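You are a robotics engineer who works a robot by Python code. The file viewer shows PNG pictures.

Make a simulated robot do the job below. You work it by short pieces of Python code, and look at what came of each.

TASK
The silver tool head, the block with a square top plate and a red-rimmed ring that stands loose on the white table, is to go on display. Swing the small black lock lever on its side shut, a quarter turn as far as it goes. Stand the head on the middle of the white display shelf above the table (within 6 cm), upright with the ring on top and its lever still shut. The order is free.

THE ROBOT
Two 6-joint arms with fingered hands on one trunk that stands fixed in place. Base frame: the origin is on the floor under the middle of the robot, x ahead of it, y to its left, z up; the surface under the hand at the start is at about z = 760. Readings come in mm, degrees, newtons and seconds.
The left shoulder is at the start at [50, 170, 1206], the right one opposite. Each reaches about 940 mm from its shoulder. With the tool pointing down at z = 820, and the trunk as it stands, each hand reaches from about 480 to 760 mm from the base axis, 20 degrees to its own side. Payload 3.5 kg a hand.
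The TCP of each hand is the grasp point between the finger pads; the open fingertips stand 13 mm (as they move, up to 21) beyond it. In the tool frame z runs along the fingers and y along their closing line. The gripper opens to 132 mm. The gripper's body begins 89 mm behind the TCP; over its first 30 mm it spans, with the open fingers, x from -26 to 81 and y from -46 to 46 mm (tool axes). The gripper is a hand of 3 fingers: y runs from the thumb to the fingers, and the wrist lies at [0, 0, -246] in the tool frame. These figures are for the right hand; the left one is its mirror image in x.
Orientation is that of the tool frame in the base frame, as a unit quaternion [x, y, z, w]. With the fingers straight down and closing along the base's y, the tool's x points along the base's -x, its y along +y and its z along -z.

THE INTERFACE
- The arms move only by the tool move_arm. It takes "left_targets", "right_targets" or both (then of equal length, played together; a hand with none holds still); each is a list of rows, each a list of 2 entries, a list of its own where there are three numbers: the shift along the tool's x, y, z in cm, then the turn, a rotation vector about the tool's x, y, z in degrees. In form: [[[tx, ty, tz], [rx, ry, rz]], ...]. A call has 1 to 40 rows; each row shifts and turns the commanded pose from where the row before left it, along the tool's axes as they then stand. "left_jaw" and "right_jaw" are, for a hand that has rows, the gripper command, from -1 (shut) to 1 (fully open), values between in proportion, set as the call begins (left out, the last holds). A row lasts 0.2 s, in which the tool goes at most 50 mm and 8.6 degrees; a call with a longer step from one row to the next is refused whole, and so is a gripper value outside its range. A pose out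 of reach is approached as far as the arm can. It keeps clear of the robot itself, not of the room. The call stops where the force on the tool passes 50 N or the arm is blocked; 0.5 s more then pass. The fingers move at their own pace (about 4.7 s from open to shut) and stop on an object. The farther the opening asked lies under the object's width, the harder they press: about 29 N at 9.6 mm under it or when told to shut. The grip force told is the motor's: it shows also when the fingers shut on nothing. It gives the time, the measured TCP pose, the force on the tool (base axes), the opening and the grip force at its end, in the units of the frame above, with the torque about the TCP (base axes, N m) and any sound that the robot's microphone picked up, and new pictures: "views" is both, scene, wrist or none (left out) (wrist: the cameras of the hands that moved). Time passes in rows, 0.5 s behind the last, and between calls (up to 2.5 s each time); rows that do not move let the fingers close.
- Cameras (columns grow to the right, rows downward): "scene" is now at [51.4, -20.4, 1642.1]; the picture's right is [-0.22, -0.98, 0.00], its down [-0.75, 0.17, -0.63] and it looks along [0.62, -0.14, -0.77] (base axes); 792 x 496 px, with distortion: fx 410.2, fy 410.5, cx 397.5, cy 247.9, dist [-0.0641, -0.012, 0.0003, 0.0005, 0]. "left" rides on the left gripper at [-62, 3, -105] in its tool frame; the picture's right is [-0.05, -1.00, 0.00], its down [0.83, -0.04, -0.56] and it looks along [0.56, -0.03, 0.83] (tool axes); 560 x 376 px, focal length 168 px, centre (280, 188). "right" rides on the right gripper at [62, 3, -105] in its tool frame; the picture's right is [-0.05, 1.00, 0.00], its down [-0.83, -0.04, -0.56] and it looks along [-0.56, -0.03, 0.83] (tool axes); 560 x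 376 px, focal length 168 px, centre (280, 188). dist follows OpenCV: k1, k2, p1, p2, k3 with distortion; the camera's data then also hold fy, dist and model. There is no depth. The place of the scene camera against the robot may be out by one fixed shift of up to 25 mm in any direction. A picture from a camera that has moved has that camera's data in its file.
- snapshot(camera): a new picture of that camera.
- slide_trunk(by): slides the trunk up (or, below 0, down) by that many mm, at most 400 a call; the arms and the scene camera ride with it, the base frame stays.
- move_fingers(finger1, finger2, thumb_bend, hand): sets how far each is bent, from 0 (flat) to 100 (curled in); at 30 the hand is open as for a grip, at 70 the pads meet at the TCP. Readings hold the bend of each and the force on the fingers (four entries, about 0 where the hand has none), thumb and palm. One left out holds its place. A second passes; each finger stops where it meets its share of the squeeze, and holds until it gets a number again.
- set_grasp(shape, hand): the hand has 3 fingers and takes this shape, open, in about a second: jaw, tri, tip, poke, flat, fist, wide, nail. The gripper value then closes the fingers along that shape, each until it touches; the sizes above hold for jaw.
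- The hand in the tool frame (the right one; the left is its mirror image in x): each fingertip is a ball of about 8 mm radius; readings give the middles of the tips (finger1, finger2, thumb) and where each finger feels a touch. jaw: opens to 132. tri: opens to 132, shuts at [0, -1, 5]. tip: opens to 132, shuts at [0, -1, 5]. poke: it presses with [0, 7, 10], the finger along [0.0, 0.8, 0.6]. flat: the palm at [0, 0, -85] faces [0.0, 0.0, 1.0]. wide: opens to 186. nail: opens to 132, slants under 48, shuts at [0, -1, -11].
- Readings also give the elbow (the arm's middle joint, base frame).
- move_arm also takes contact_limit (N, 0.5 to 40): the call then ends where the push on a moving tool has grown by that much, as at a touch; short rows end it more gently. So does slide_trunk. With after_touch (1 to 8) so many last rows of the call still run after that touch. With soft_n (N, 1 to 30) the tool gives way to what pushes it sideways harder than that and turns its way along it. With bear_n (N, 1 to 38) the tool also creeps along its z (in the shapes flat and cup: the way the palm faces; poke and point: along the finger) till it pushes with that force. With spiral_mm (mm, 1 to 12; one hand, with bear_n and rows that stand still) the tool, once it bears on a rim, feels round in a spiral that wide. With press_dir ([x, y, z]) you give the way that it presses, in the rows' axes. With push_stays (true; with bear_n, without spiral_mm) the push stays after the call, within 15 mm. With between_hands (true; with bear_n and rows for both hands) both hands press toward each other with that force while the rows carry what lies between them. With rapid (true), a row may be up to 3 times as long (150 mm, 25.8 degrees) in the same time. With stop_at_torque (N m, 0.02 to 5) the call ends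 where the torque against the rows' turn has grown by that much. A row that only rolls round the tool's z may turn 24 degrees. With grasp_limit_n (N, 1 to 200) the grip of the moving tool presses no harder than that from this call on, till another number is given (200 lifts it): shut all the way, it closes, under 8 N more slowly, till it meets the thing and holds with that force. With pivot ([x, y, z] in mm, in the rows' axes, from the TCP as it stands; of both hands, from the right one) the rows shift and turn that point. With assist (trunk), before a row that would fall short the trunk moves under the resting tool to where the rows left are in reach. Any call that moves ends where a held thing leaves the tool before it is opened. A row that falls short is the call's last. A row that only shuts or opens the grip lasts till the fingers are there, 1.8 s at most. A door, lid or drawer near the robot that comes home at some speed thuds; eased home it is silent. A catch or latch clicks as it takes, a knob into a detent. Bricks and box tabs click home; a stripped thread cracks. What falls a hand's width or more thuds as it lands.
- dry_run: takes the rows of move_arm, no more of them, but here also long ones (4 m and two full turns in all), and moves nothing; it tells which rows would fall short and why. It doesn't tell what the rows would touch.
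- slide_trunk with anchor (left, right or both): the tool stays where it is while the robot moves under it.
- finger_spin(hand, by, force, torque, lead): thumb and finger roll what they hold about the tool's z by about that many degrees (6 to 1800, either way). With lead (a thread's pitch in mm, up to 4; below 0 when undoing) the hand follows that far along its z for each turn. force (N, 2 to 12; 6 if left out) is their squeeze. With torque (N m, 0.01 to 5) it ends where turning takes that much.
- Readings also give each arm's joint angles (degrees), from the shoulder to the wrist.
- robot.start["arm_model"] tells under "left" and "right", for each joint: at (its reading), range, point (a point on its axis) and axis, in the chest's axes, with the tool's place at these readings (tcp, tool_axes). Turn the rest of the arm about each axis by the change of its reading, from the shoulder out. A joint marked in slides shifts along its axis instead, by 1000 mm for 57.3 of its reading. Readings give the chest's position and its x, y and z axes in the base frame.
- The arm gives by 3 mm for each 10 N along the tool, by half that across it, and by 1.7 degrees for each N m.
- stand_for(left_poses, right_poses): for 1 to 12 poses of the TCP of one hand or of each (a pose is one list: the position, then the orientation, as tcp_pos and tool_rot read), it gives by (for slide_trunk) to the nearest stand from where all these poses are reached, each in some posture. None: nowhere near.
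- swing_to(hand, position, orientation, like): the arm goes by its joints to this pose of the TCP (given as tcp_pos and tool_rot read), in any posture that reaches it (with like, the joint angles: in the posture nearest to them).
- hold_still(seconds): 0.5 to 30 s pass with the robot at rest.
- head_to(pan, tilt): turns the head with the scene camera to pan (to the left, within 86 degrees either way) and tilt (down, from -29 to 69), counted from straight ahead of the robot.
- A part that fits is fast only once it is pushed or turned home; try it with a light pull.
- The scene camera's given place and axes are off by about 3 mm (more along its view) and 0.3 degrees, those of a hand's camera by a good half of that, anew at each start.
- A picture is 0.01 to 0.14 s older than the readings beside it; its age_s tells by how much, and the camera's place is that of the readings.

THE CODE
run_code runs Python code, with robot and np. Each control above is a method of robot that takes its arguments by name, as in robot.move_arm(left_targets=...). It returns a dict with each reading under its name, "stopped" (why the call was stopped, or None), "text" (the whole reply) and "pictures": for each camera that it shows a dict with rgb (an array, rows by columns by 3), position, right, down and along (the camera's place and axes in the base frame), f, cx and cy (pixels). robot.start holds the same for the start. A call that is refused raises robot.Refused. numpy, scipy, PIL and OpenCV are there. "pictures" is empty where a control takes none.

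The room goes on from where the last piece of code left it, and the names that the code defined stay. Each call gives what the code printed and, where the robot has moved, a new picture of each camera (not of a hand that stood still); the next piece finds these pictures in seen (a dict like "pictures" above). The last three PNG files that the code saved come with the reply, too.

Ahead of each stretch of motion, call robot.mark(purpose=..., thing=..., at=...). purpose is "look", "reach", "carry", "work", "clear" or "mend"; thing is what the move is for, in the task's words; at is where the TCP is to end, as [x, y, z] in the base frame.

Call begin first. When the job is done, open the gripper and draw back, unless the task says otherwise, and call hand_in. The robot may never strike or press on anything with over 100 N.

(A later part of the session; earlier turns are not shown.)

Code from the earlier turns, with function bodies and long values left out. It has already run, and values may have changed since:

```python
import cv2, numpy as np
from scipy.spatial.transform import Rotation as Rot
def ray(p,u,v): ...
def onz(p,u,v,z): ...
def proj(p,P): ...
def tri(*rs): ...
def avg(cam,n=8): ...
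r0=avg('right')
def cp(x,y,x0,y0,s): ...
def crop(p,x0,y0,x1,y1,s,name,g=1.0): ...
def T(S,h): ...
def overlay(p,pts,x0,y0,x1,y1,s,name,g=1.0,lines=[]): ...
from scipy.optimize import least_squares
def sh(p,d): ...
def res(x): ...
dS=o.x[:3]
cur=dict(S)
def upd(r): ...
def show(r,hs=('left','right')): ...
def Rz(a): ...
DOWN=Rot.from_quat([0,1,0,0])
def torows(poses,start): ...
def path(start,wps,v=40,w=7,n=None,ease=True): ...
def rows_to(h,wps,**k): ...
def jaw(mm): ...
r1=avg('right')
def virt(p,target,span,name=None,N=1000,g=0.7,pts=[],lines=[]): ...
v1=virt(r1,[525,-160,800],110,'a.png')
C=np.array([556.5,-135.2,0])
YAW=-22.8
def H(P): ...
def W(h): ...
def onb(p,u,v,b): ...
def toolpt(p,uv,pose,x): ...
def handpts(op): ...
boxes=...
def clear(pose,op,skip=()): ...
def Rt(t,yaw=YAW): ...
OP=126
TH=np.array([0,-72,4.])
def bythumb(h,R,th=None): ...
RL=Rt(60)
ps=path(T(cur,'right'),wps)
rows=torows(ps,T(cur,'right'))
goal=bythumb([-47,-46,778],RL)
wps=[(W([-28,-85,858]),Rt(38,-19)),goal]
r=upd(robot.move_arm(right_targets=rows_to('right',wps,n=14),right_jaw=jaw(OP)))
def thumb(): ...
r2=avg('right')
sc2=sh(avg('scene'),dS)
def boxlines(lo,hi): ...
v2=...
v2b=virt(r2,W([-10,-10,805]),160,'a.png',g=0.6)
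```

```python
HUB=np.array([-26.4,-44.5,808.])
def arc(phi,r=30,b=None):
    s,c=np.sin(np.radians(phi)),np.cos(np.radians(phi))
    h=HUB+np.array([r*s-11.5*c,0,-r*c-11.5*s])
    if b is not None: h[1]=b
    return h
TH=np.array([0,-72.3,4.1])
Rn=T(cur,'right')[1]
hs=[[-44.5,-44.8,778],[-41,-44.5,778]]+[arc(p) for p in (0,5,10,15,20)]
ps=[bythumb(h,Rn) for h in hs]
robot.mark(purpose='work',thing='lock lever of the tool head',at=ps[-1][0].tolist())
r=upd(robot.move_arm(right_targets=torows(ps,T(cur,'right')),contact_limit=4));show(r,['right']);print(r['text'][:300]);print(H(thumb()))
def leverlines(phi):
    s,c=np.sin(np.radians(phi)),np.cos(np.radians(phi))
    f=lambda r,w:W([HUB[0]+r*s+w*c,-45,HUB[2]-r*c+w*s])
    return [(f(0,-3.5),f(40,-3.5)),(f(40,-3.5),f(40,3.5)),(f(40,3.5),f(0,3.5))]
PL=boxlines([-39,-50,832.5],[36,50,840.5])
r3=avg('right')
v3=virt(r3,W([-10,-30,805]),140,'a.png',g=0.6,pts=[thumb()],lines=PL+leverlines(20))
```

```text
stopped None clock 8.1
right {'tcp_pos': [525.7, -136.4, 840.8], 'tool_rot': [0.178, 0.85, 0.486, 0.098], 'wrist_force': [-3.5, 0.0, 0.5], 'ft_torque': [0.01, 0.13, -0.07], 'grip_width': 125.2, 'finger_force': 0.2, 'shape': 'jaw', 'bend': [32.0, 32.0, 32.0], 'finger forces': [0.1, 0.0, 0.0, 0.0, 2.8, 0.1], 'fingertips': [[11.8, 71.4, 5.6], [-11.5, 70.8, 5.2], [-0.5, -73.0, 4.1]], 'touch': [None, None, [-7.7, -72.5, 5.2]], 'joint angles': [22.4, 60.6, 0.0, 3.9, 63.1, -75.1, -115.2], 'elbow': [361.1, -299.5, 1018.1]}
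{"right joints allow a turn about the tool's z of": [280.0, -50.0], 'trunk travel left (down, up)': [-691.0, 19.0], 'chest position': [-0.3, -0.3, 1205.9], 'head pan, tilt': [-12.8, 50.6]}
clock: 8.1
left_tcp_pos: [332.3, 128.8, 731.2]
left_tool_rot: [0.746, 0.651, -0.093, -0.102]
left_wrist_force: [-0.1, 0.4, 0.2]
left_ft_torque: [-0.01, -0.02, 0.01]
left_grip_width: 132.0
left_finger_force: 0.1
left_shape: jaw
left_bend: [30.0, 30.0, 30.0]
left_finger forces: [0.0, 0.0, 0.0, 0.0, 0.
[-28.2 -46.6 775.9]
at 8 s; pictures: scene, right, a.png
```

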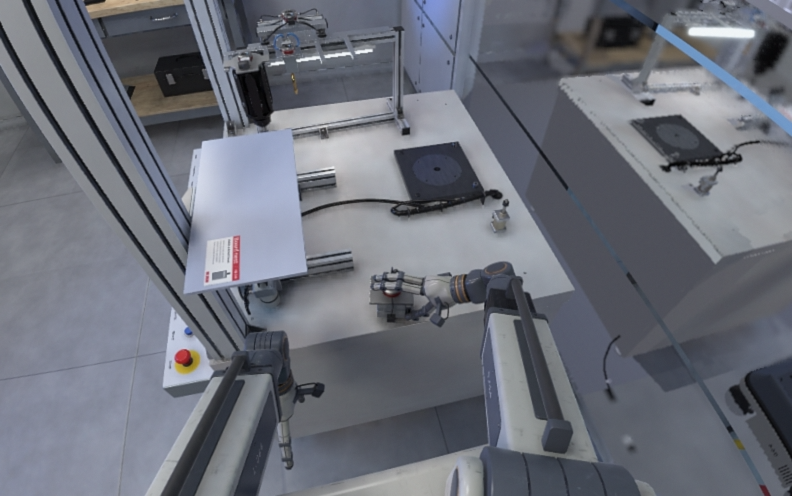

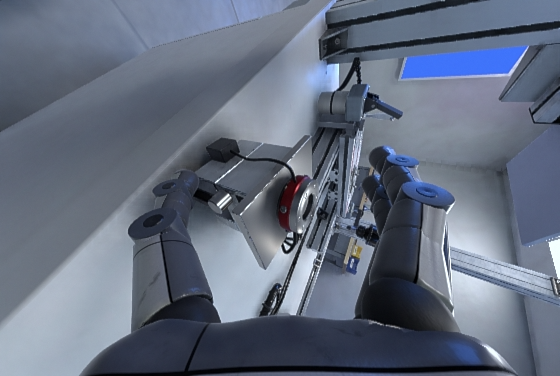

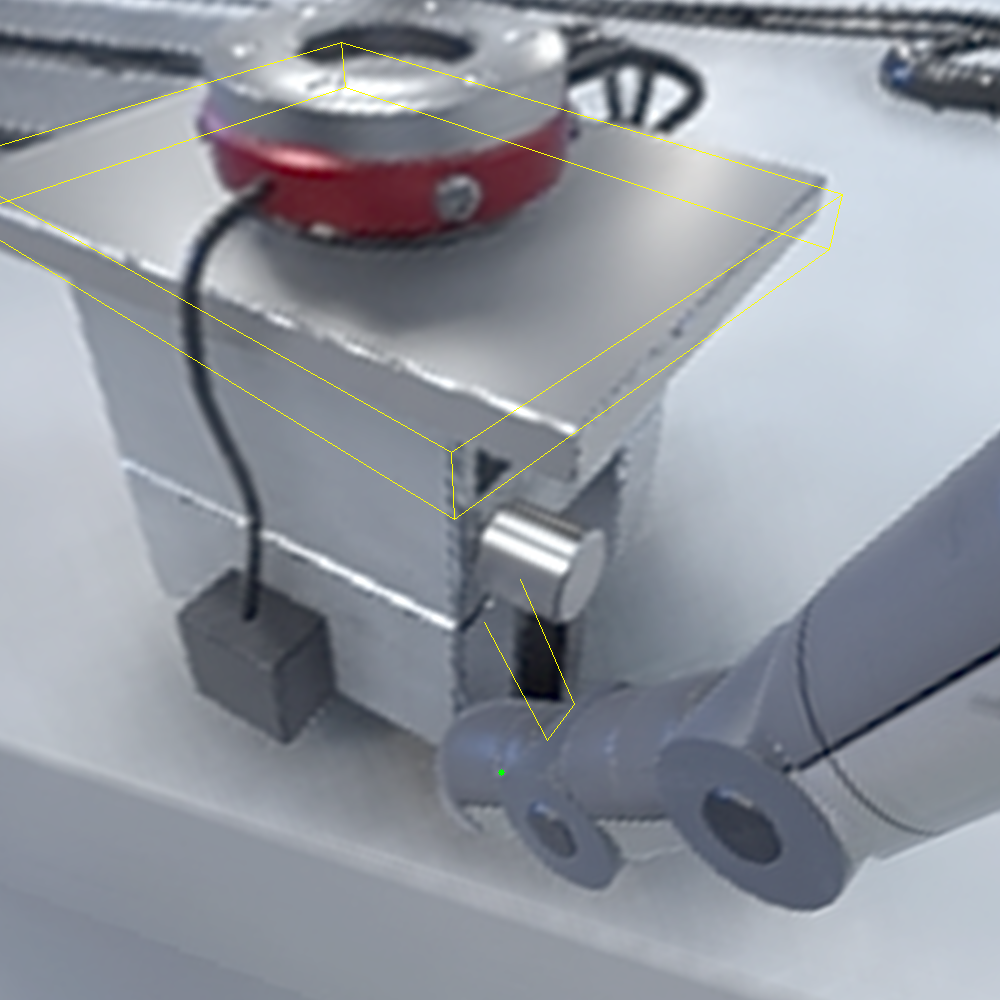

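```python
def fithead(obs,z=False):
    def f(x):
        return np.concatenate([proj(p,Rz(x[2]).apply(h)+[x[0],x[1],x[3] if z else 0])[0]-uv for p,h,uv in obs])
    o=least_squares(f,[C[0],C[1],YAW]+([C[2]] if z else []));print(o.x,o.fun);return o.x
v3c=virt(r3,W([-5,-10,810]),180,'c.png',g=0.6)
x=fithead([(v3,[-39,-50,840.5],(577,430)),(v3,[36,-50,840.5],(827,179)),(v3,[-47.8,-11,788.3],(272,650)),(v3,[-48,-10.6,769.6],(285,745)),(v3,[-47.9,7.5,788.2],(179,607)),(v3,[-26.4,-46.1,808.3],(579,577))])
C0,YAW0=C.copy(),YAW
C=np.array([x[0],x[1],0]);YAW=x[2]
print(H(thumb()))
virt(r3,W([-26,-42,795]),70,'a.png',g=0.6,pts=[thumb()],lines=boxlines([-30,-45,768],[-23,-40,808])+boxlines([-39,-50,832.5],[36,50,840.5]))
crop(r3,150,0,560,376,3,'b.png',0.8)
```

```text
[ 559.5 -136.2  -14.9] [-13.   -7.7  10.9 -17.4   2.5  15.9   4.8   1.4   2.3   5.4  -0.4  -5. ]
[-37.5 -42.1 775.9]
at 8 s; pictures: c.png, a.png, b.png
```

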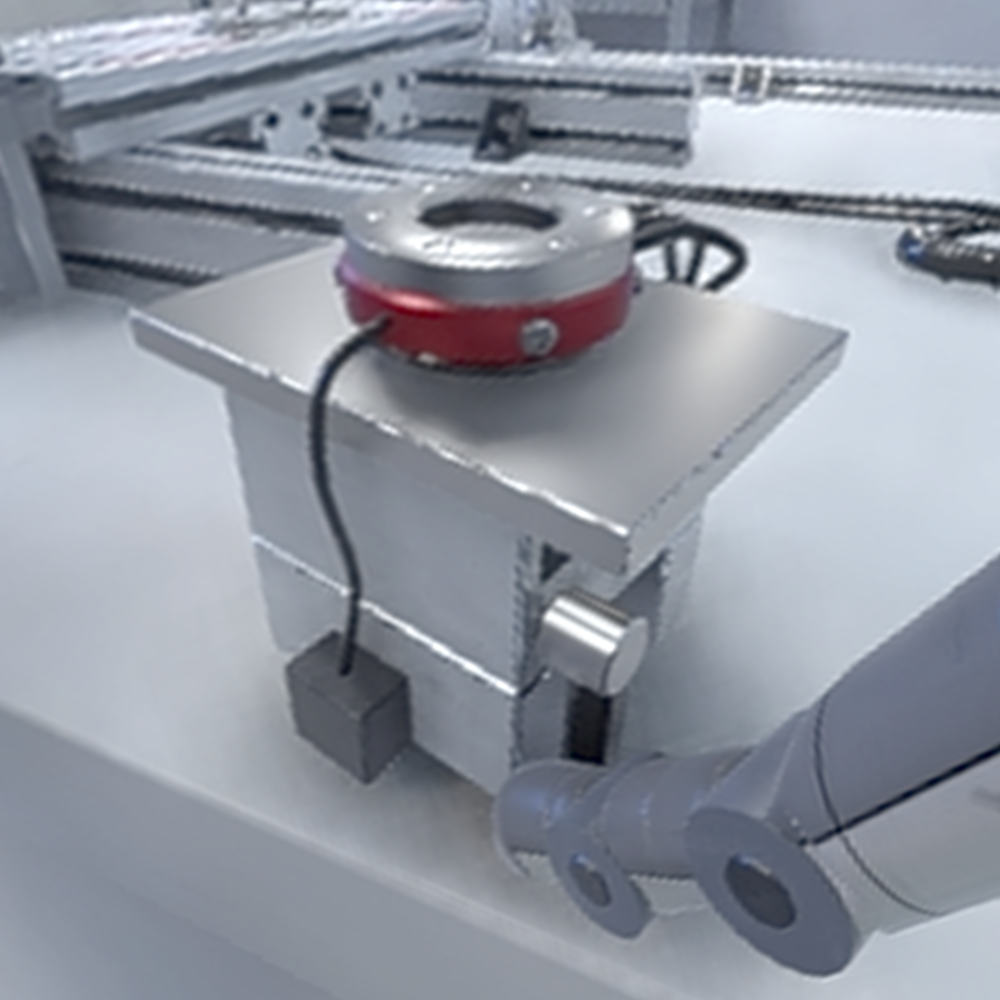

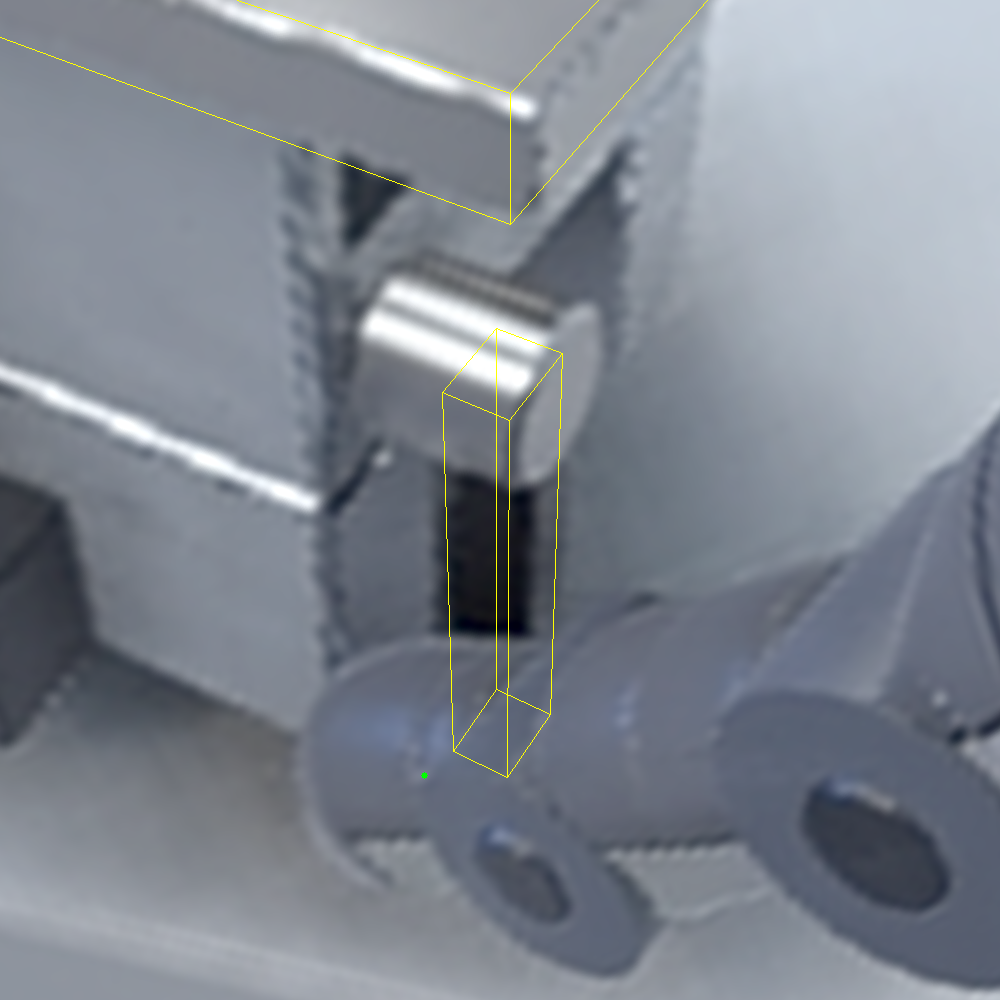

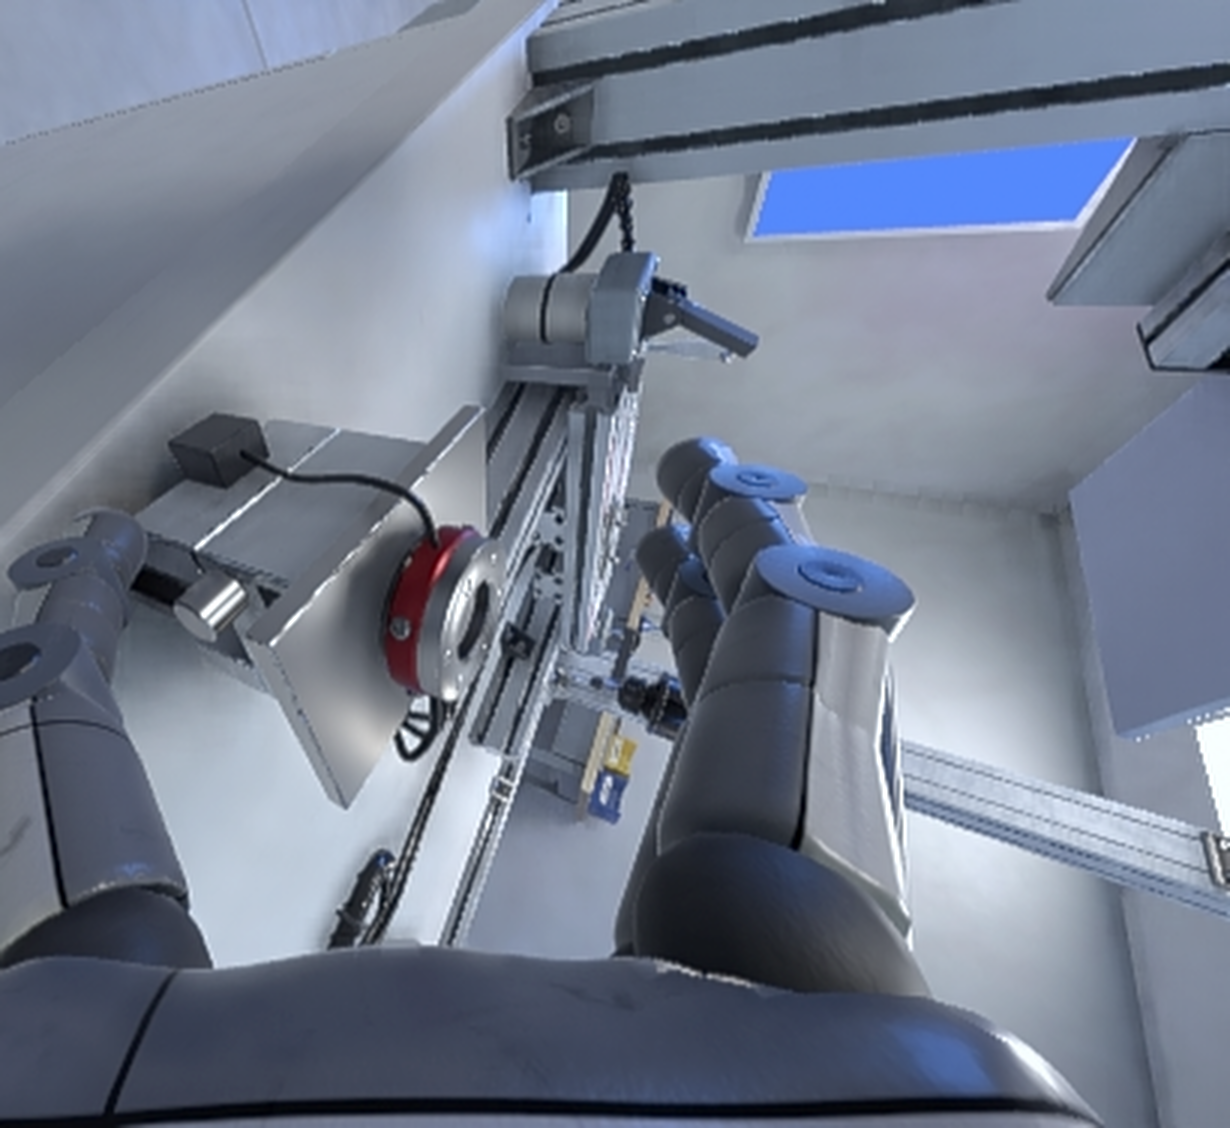

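```python
def arc(phi,r=31,b=-44):
    s,c=np.sin(np.radians(phi)),np.cos(np.radians(phi))
    return np.array([HUB[0]-(r*s-11.5*c),b,HUB[2]-r*c-11.5*s])
Rn=T(cur,'right')[1]
hs=[[-41,-48,777],[-38,-58,778],[-27,-60,778],[-15,-59,778],[-10,-52,778],[-10,-44.5,777]]
ps=[bythumb(h,Rn) for h in hs]
print([clear(p,OP) for p in ps])
robot.mark(purpose='mend',thing='lock lever of the tool head',at=ps[-1][0].tolist())
r=upd(robot.move_arm(right_targets=torows(ps,T(cur,'right'))));print(r['stopped'],r['right_wrist_force'],r['right_finger forces'],H(thumb()))
if r['stopped'] is None and max(r['right_finger forces'])<1:
    ps=[bythumb(arc(p),Rn) for p in (-4,2,8,14,20)]
    robot.mark(purpose='work',thing='lock lever of the tool head',at=ps[-1][0].tolist())
    r=upd(robot.move_arm(right_targets=torows(ps,T(cur,'right')),contact_limit=4));show(r,['right']);print(H(thumb()))
PL=boxlines([-39,-50,832.5],[36,50,840.5])
r4=avg('right')
v4=virt(r4,W([-20,-30,805]),140,'a.png',g=0.6,pts=[thumb()],lines=PL+leverlines(-20))
```

```text
[[(3.2, 'lever'), (9.0, 'wall')], [(6.4, 'lever'), (10.3, 'table')], [(5.9, 'lever'), (10.3, 'table')], [(7.2, 'lever'), (10.3, 'table')], [(6.3, 'lever'), (10.3, 'table')], [(4.1, 'lever'), (8.0, 'wall')]]
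None [-0.1, -0.4, 0.4] [0.0, 0.0, 0.0, 0.1, 0.1, 0.0] [ -8.6 -44.4 776.5]
stopped None clock 11.4
right {'tcp_pos': [537.3, -141.1, 838.0], 'tool_rot': [0.178, 0.849, 0.487, 0.103], 'wrist_force': [0.9, -0.4, 0.2], 'ft_torque': [0.04, -0.07, 0.03], 'grip_width': 124.9, 'finger_force': 0.0, 'shape': 'jaw', 'bend': [32.0, 32.0, 32.0], 'finger forces': [0.0, 0.1, 0.1, 0.1, 1.3, 0.0], 'fingertips': [[11.8, 71.4, 5.6], [-11.5, 70.8, 5.2], [0.0, -71.7, 4.1]], 'touch': [None, None, [8.0, -72.3, 1.2]], 'joint angles': [22.3, 61.0, 0.0, 4.5, 63.5, -74.9, -115.1], 'elbow': [372.2, -302.0, 1015.6]}
{"right joints allow a turn about the tool's z of": [280.0, -50.0], 'trunk travel left (down, up)': [-691.0, 19.0], 'chest position': [0.1, -0.3, 1205.9], 'head pan, tilt': [-12.8, 50.6]}
[-25.1 -42.7 774. ]
at 11 s; pictures: scene, right, a.png
```

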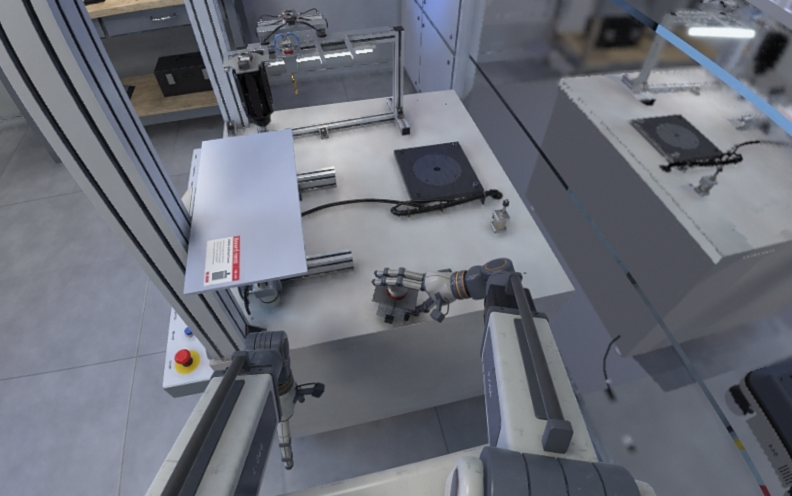

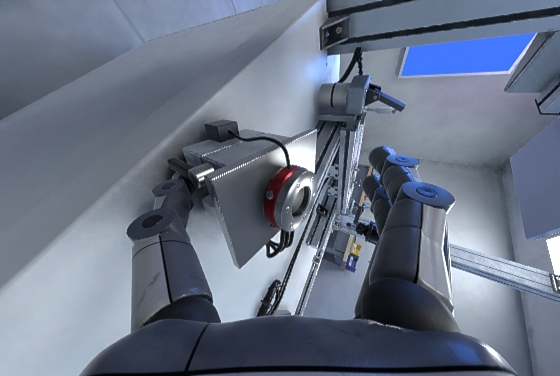

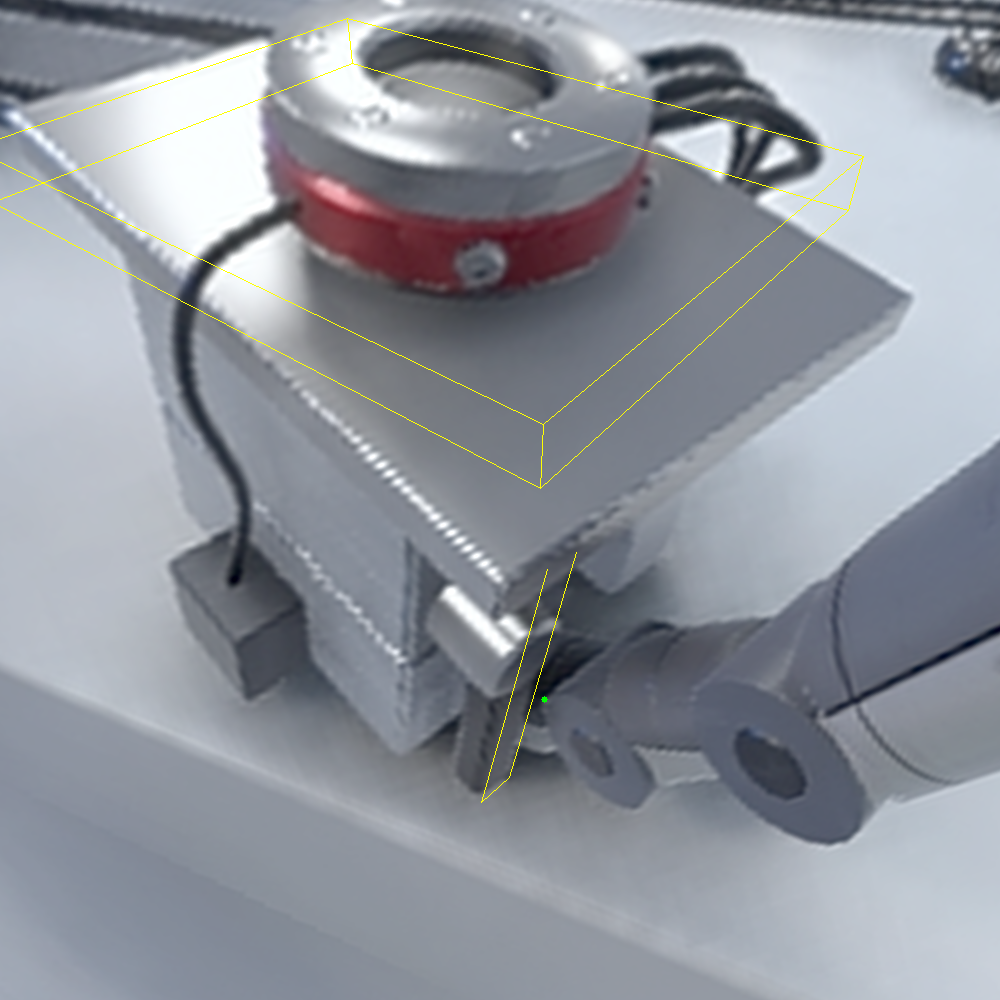

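```python
def fit6(obs,x0=None):
    ref=np.array([0,0,800.])
    def pose(x): return x[:3],Rot.from_euler('ZYX',x[3:],degrees=True)
    def f(x):
        t,R=pose(x);return np.concatenate([proj(p,R.apply(np.array(h)-ref)+t)[0]-uv for p,h,uv in obs])
    o=least_squares(f,[C[0],C[1],800,YAW,0,0] if x0 is None else x0);print(o.x,o.fun);return o.x
x4=fit6([(v4,[-39,-50,840.5],(505,582)),(v4,[36,-50,840.5],(912,293)),(v4,[-39,50,840.5],(3,105)),(v4,[-47.8,-11,788.3],(234,645)),(v4,[-48,-10.6,769.6],(249,703)),(v4,[-47.9,7.5,788.2],(171,563)),(v4,[-26.4,-46.1,808.3],(528,658))])
x3=fit6([(v3c,[-39,-50,840.5],(628,533)),(v3c,[36,-50,840.5],(849,330)),(v3c,[-39,50,840.5],(131,314)),(v3c,[-47.8,-11,788.3],(357,712)),(v3c,[-48,-10.6,769.6],(365,786)),(v3c,[-47.9,7.5,788.2],(285,674)),(v3c,[-26.4,-46.1,808.3],(628,656))])
x2=fit6([(v2b,[-39,-50,840.5],(594,479)),(v2b,[36,-50,840.5],(908,280)),(v2b,[-39,50,840.5],(97,247)),(v2b,[-47.8,-11,788.3],(328,708)),(v2b,[-48,-10.6,769.6],(338,787)),(v2b,[-47.9,7.5,788.2],(253,656)),(v2b,[-26.4,-46.1,808.3],(620,641))])
sc4=sh(avg('scene'),dS)
virt(sc4,W([0,0,800]),200,'a.png',g=0.7)
v4c=virt(r4,W([-5,-15,800]),190,'b.png',g=0.6)
virt(r4,W([-20,-35,780]),70,'c.png',g=0.5)
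```

```text
[ 555.7 -139.2  798.1  -23.2    0.5    9.4] [ 0.8  0.5  1.3 -0.5  0.3  0.5  3.7 -0.7 -2.6  0.2 -1.   1.5 -2.9 -1.4]
[ 560.1 -134.8  798.   -13.5    1.     1. ] [-0.8 -1.4 -0.4  2.2 -2.7 -3.   4.9  6.3  1.7  2.6  2.3 -6.5 -4.   0.1]
[ 557.  -134.9  798.3  -23.     0.9   -0.7] [ 0.7  0.5  1.1  0.7 -1.8  2.2  1.7 -1.4 -0.4  5.1  0.6 -6.  -2.1 -1. ]
at 11 s; pictures: a.png, b.png, c.png
```

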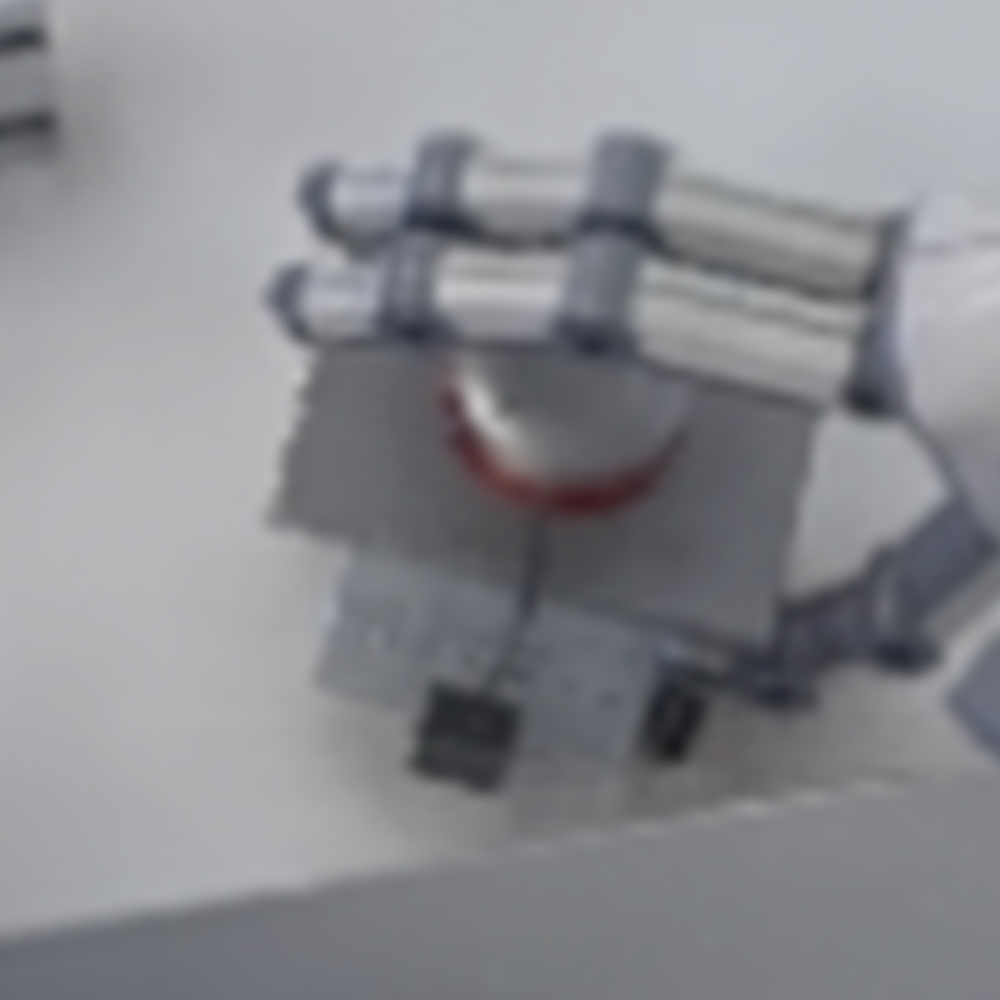

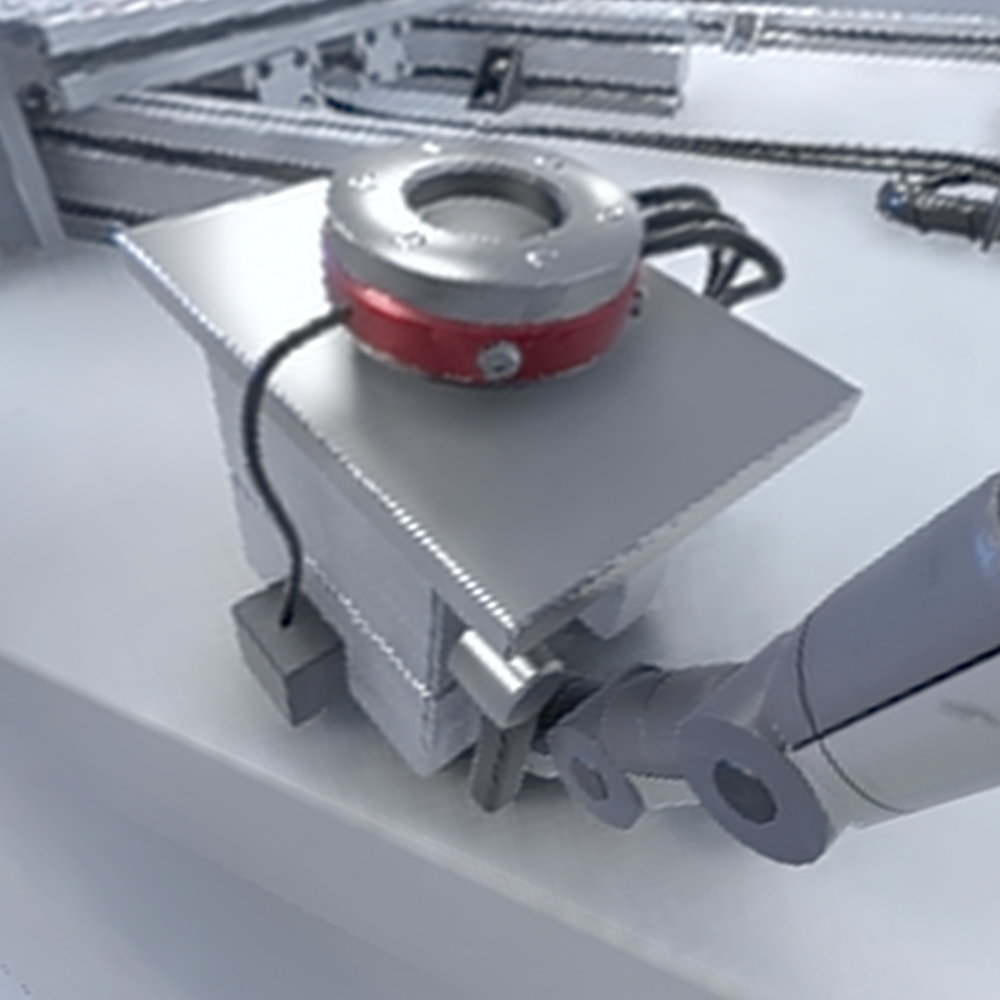

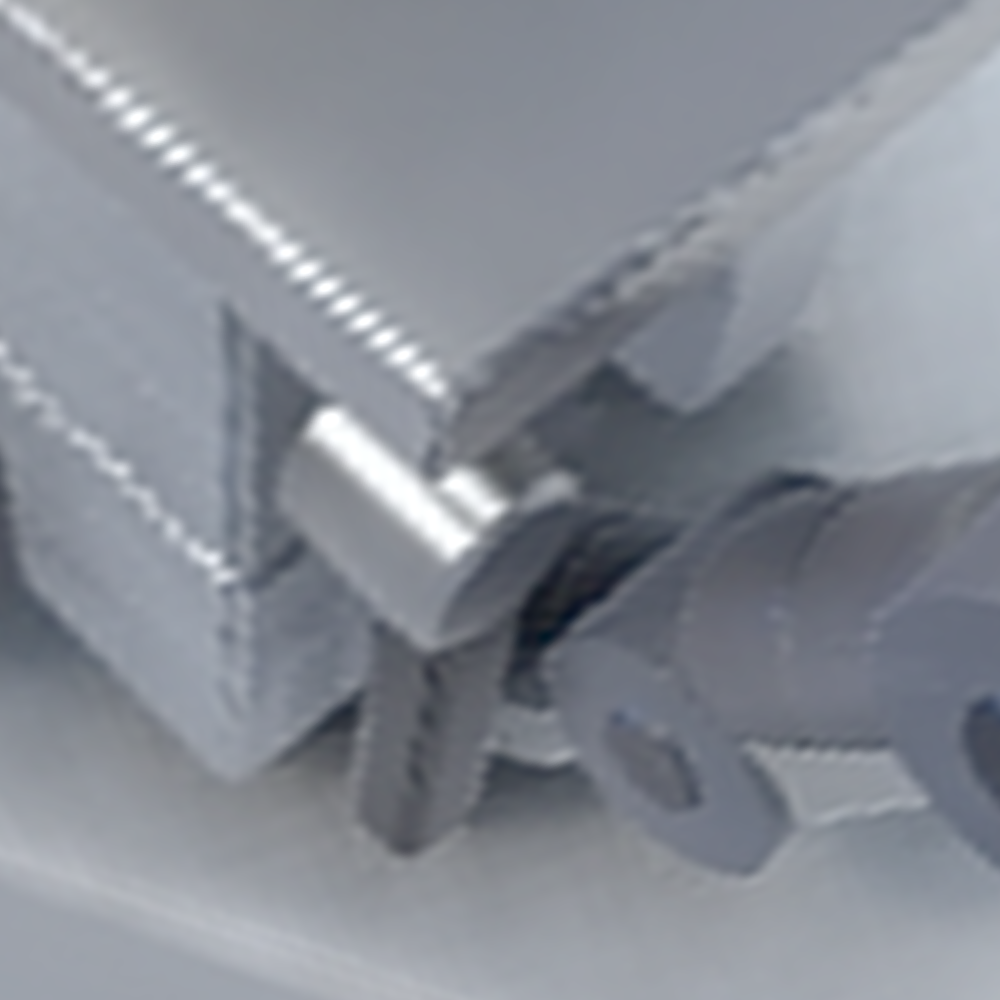

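```python
def hp(x): 
    R=Rot.from_euler('ZYX',x[3:],degrees=True);return (x[:3]-R.apply([0,0,800.]),R)
def onb6(p,uv,pose,b,ax=1):
    o,d=ray(p,*uv);t,R=pose;o=R.inv().apply(o-t);d=R.inv().apply(d);return o+d*(b-o[ax])/d[ax]
v4d=virt(r4,W([-20,-35,780]),70,None,g=0.5)
hp4=hp(x4)
for nm,uv,b in [('tip near outer',(405,858),-45.5),('tip far outer',(470,815),-45.5),('root near',(430,655),-45.5),('root far',(515,620),-45.5),('tip near inner',(357,820),-39.5),('root near inner',(372,625),-39.5),('leg corner',(232,783),-32),('leg in',(358,695),-32),('far leg',(692,412),-32),('far leg2',(800,330),-32),('seam',(228,580),-32),('top',(225,305),-32)]:
    h=onb6(v4d,uv,hp4,b);print(nm,h,hp4[0]+hp4[1].apply(h))
print('thumb',hp4[1].inv().apply(thumb()-hp4[0]))
print('near leg left bottom',onb6(v4c,(250,560),hp4,-35,0),onb6(v4c,(355,710),hp4,-35,0),onb6(v4c,(425,778),hp4,-35,0))
virt(r0,[590,-150,810],150,'a.png',g=0.6)
virt(r1,[545,-152,770],50,'b.png',g=0.5)
virt(r3,W([-25,0,765]),90,'c.png',g=0.5)
```

```text
tip near outer [-28.6 -45.5 766.8] [ 513.5 -164.1  758.2]
tip far outer [-21.2 -45.5 763.2] [ 520.5 -166.4  754.6]
root near [-30.6 -45.5 801.1] [ 509.8 -168.6  792.1]
root far [-22.2 -45.5 795.3] [ 517.8 -171.   786.3]
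tip near inner [-27.2 -39.5 761.5] [ 517.4 -158.4  753.9]
root near inner [-28.9 -39.5 794.6] [ 514.  -162.8  786.6]
leg corner [-33.4 -32.  765.1] [ 514.5 -149.7  758.8]
leg in [-20.  -32.  762.1] [ 526.9 -154.5  755.7]
far leg [ 20.  -32.  763.5] [ 563.7 -170.5  756.7]
far leg2 [ 35.7 -32.  761.8] [ 578.1 -176.4  754.9]
seam [-34.3 -32.  796.7] [ 511.8 -154.2  790. ]
top [-35.1 -32.  825.3] [ 509.6 -158.3  818.2]
thumb [-16.1 -45.  782.9]
near leg left bottom [-35.   27.1 773.5] [-35.  -12.1 764.3] [-35.  -34.4 771.3]
at 11 s; pictures: a.png, b.png, c.png
```

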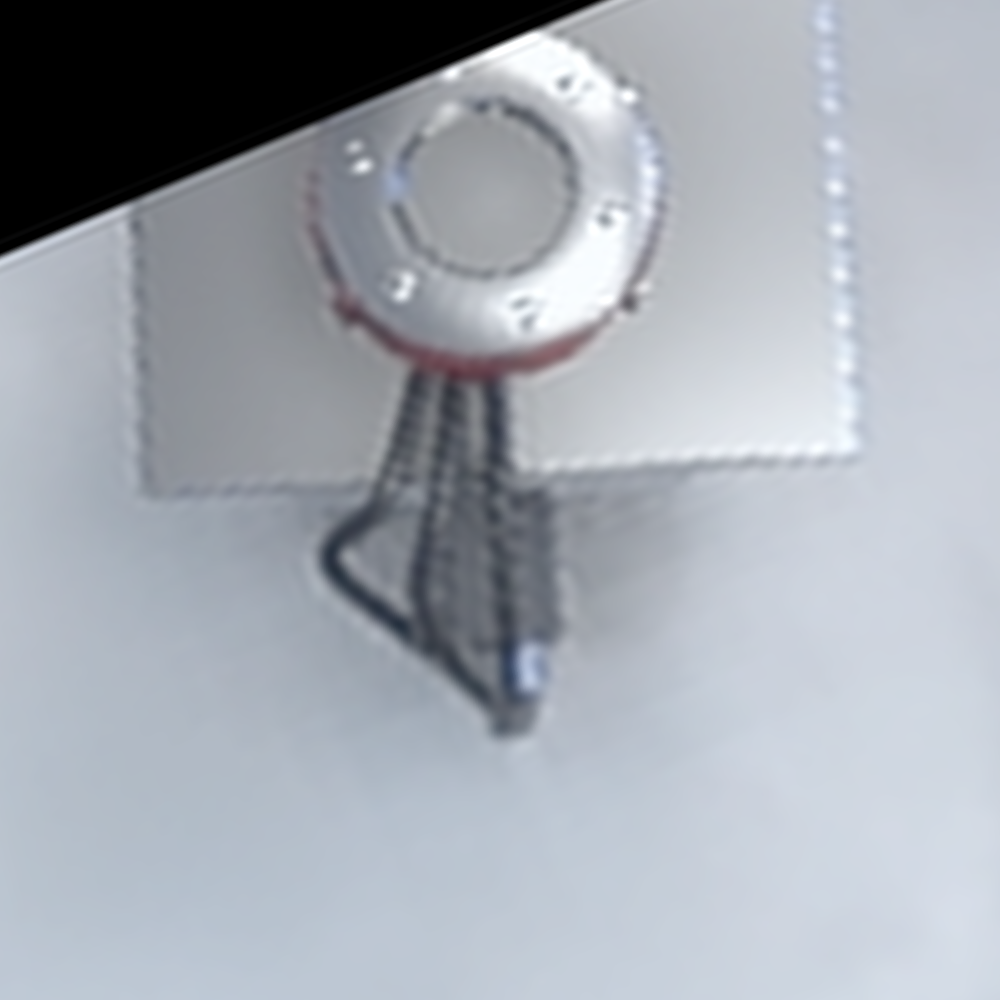

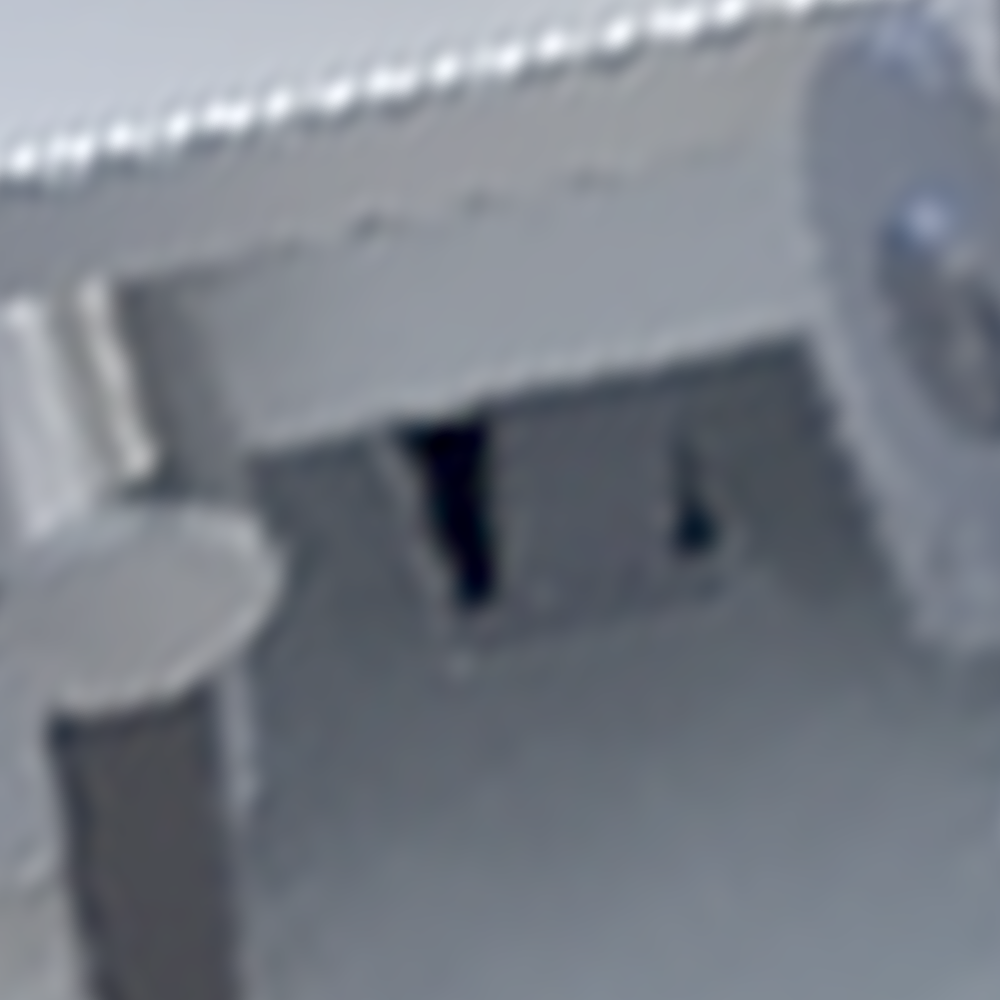

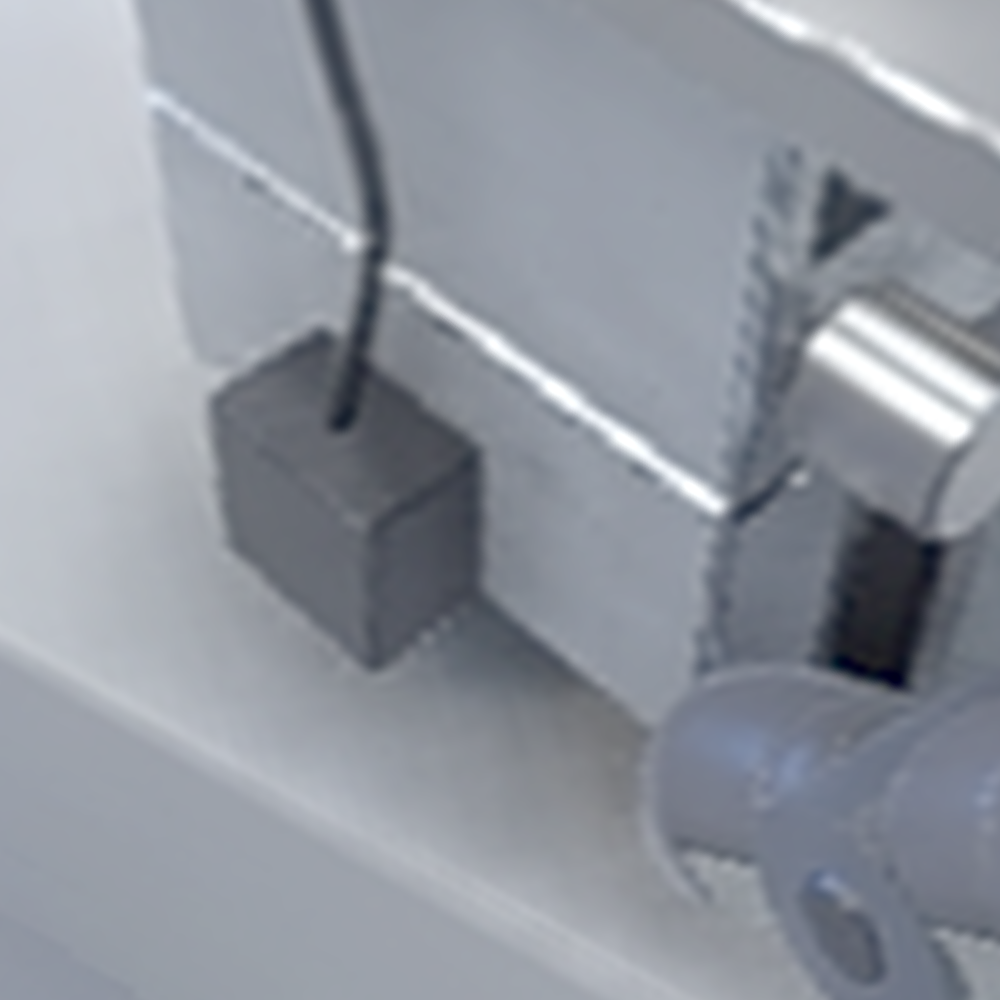

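```python
C=np.array([558.,-134,0]);YAW=-23.2
def clear(pose,op,head=None,skip=(),mirror=False):
    p,rad=handpts(op);P=pose[0]+pose[1].apply(p);out={'table':(P[:,2]-rad-760)[P[:,0]+rad>503].min() if (P[:,0]+rad>503).any() else 99}
    P=H(P) if head is None else head[1].inv().apply(P-head[0])
    for k,(lo,hi) in boxes.items():
        if k in skip or k=='table': continue
        out[k]=(np.linalg.norm(np.maximum(0,np.maximum(lo-P,P-hi)),axis=1)-rad).min()
    return sorted([(round(float(v),1),k) for k,v in out.items()])[:2]
print(H(thumb()))
wps=[bythumb([-11,-54,777],Rt(60)),bythumb([-6,-74,792],Rt(52)),bythumb([-2,-84,815],Rt(28))]
ps=path(T(cur,'right'),wps,v=10,n=9)
for p in ps: print(H(p[0]),clear(p,OP,hp4),clear(p,OP))
rows=torows(ps,T(cur,'right'))
print(robot.dry_run(right_targets=rows)['text'])
if min(clear(p,OP,hp4,skip=('lever',))[0][0] for p in ps)>3:
    robot.mark(purpose='reach',thing='silver tool head',at=wps[-1][0].tolist())
    r=upd(robot.move_arm(right_targets=rows,right_jaw=1));show(r,['right'])
    r5=avg('right');v5=virt(r5,W([-5,-10,815]),190,'a.png',g=0.6)
```

```text
[-16.4 -47.3 774. ]
[-14.4 -16.8 839. ] [(0.9, 'lever'), (6.8, 'table')] [(1.2, 'lever'), (6.8, 'table')]
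[-11.3 -21.3 841.6] [(5.2, 'lever'), (9.3, 'table')] [(6.3, 'lever'), (9.3, 'table')]
[ -8.  -28.8 847.6] [(13.8, 'lever'), (15.5, 'plate')] [(17.0, 'lever'), (17.7, 'table')]
[ -6.3 -32.7 851.5] [(17.7, 'plate'), (20.4, 'lever')] [(24.6, 'table'), (25.0, 'lever')]
[ -5.7 -32.3 852. ] [(18.8, 'plate'), (24.3, 'lever')] [(29.6, 'table'), (29.9, 'lever')]
[ -4.6 -30.9 852.3] [(19.3, 'plate'), (27.6, 'lever')] [(27.8, 'ring'), (31.9, 'plate')]
[ -3.4 -27.9 852.5] [(18.7, 'plate'), (28.4, 'ring')] [(23.0, 'ring'), (30.5, 'plate')]
[ -2.7 -24.3 852.6] [(16.5, 'plate'), (28.7, 'ring')] [(20.9, 'ring'), (28.2, 'plate')]
[ -2.4 -22.1 852.6] [(15.1, 'plate'), (29.4, 'ring')] [(20.7, 'ring'), (26.7, 'plate')]
every row is in reach
right fingertips at the last pose, as now bent (base frame): [[562.0, -89.0, 883.0], [584.0, -98.0, 883.0], [524.0, -210.0, 816.0]]
stopped None clock 13.6
right {'tcp_pos': [547.8, -152.0, 853.6], 'tool_rot': [0.193, 0.951, 0.239, 0.044], 'wrist_force': [-0.4, 0.5, 0.1], 'ft_torque': [0.0, 0.0, -0.01], 'grip_width': 131.9, 'finger_force': 0.1, 'shape': 'jaw', 'bend': [30.0, 30.0, 28.0], 'finger forces': [0.0, 0.0, 0.1, 0.1, 0.1, 0.0], 'fingertips': [[11.8, 74.3, 4.4], [-12.0, 74.3, 3.9], [0.8, -74.7, 3.4]], 'joint angles': [11.3, 73.9, 0.0, 3.6, 29.4, -70.9, -87.5], 'elbow': [411.7, -240.8, 1100.0]}
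{"right joints allow a turn about the tool's z of": [260.0, -80.0], 'trunk travel left (down, up)': [-691.0, 19.0], 'chest position': [0.0, -0.1, 1205.9], 'head pan, tilt': [-12.8, 50.6]}
at 14 s; pictures: scene, right, a.png
```

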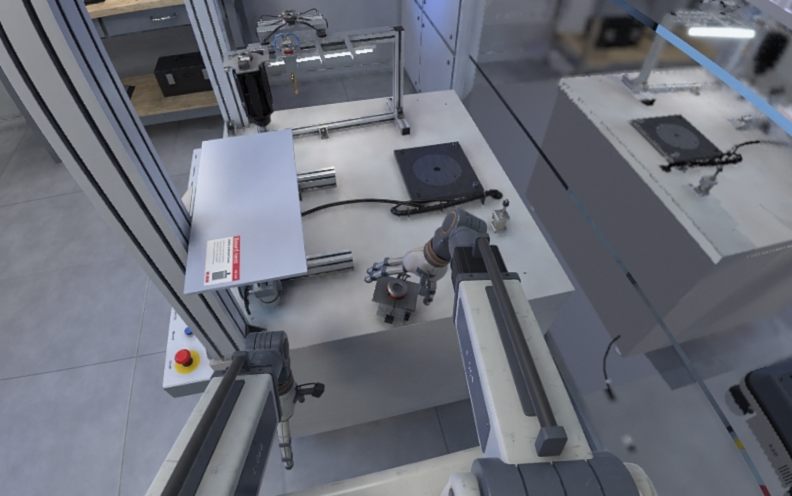

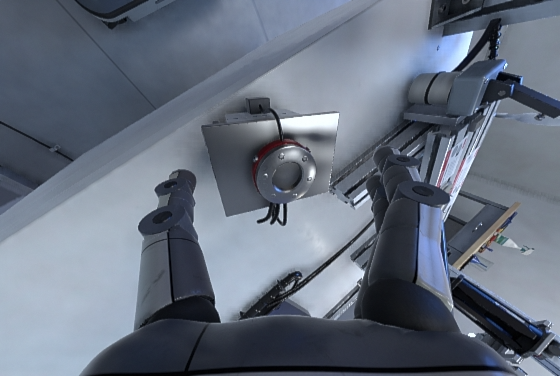

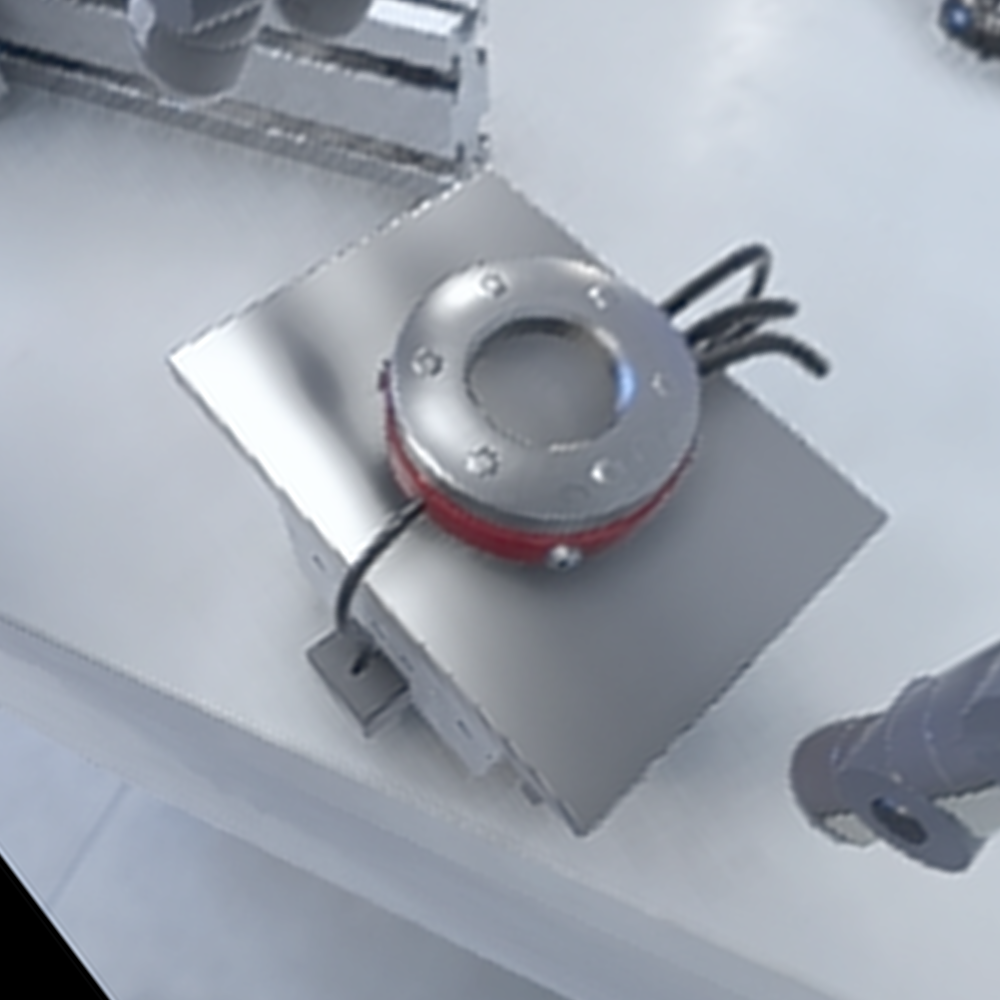

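```python
x5=fit6([(v5,[-39,-50,840.5],(582,838)),(v5,[36,-50,840.5],(889,516)),(v5,[-39,50,840.5],(165,357)),(v5,[36,50,840.5],(489,168)),(v5,[-47.8,-11,788.3],(362,722)),(v5,[-47.9,7.5,788.2],(305,655))])
hp5=hp(x5)
G=(hp5[0]+hp5[1].apply([0,0,836]),Rot.from_euler('ZYX',[x5[3],0,x5[5]],degrees=True)*DOWN)
print(G[0])
ps=path(T(cur,'right'),[G],v=10,n=5)
for p in ps: print(H(p[0]),clear(p,132,hp5))
```

```text
[ 555.3 -140.1  795.2  -23.9    0.2    9.7] [-0.7 -2.1 -3.8  0.8 -1.7 -0.2  4.3 -4.1  1.5  3.6  1.9  2.9]
[ 552.9 -145.7  830.7]
[ -2.  -19.7 851.1] [(14.4, 'plate'), (32.7, 'lever')]
[ -1.5 -17.9 845.7] [(14.1, 'plate'), (29.8, 'ring')]
[ -0.8 -15.4 838.6] [(13.0, 'plate'), (26.4, 'ring')]
[ -0.3 -13.6 833.2] [(11.0, 'plate'), (25.4, 'ring')]
[ -0.1 -12.8 830.7] [(9.5, 'plate'), (25.0, 'ring')]
at 14 s; pictures: none, as the robot has not moved
```

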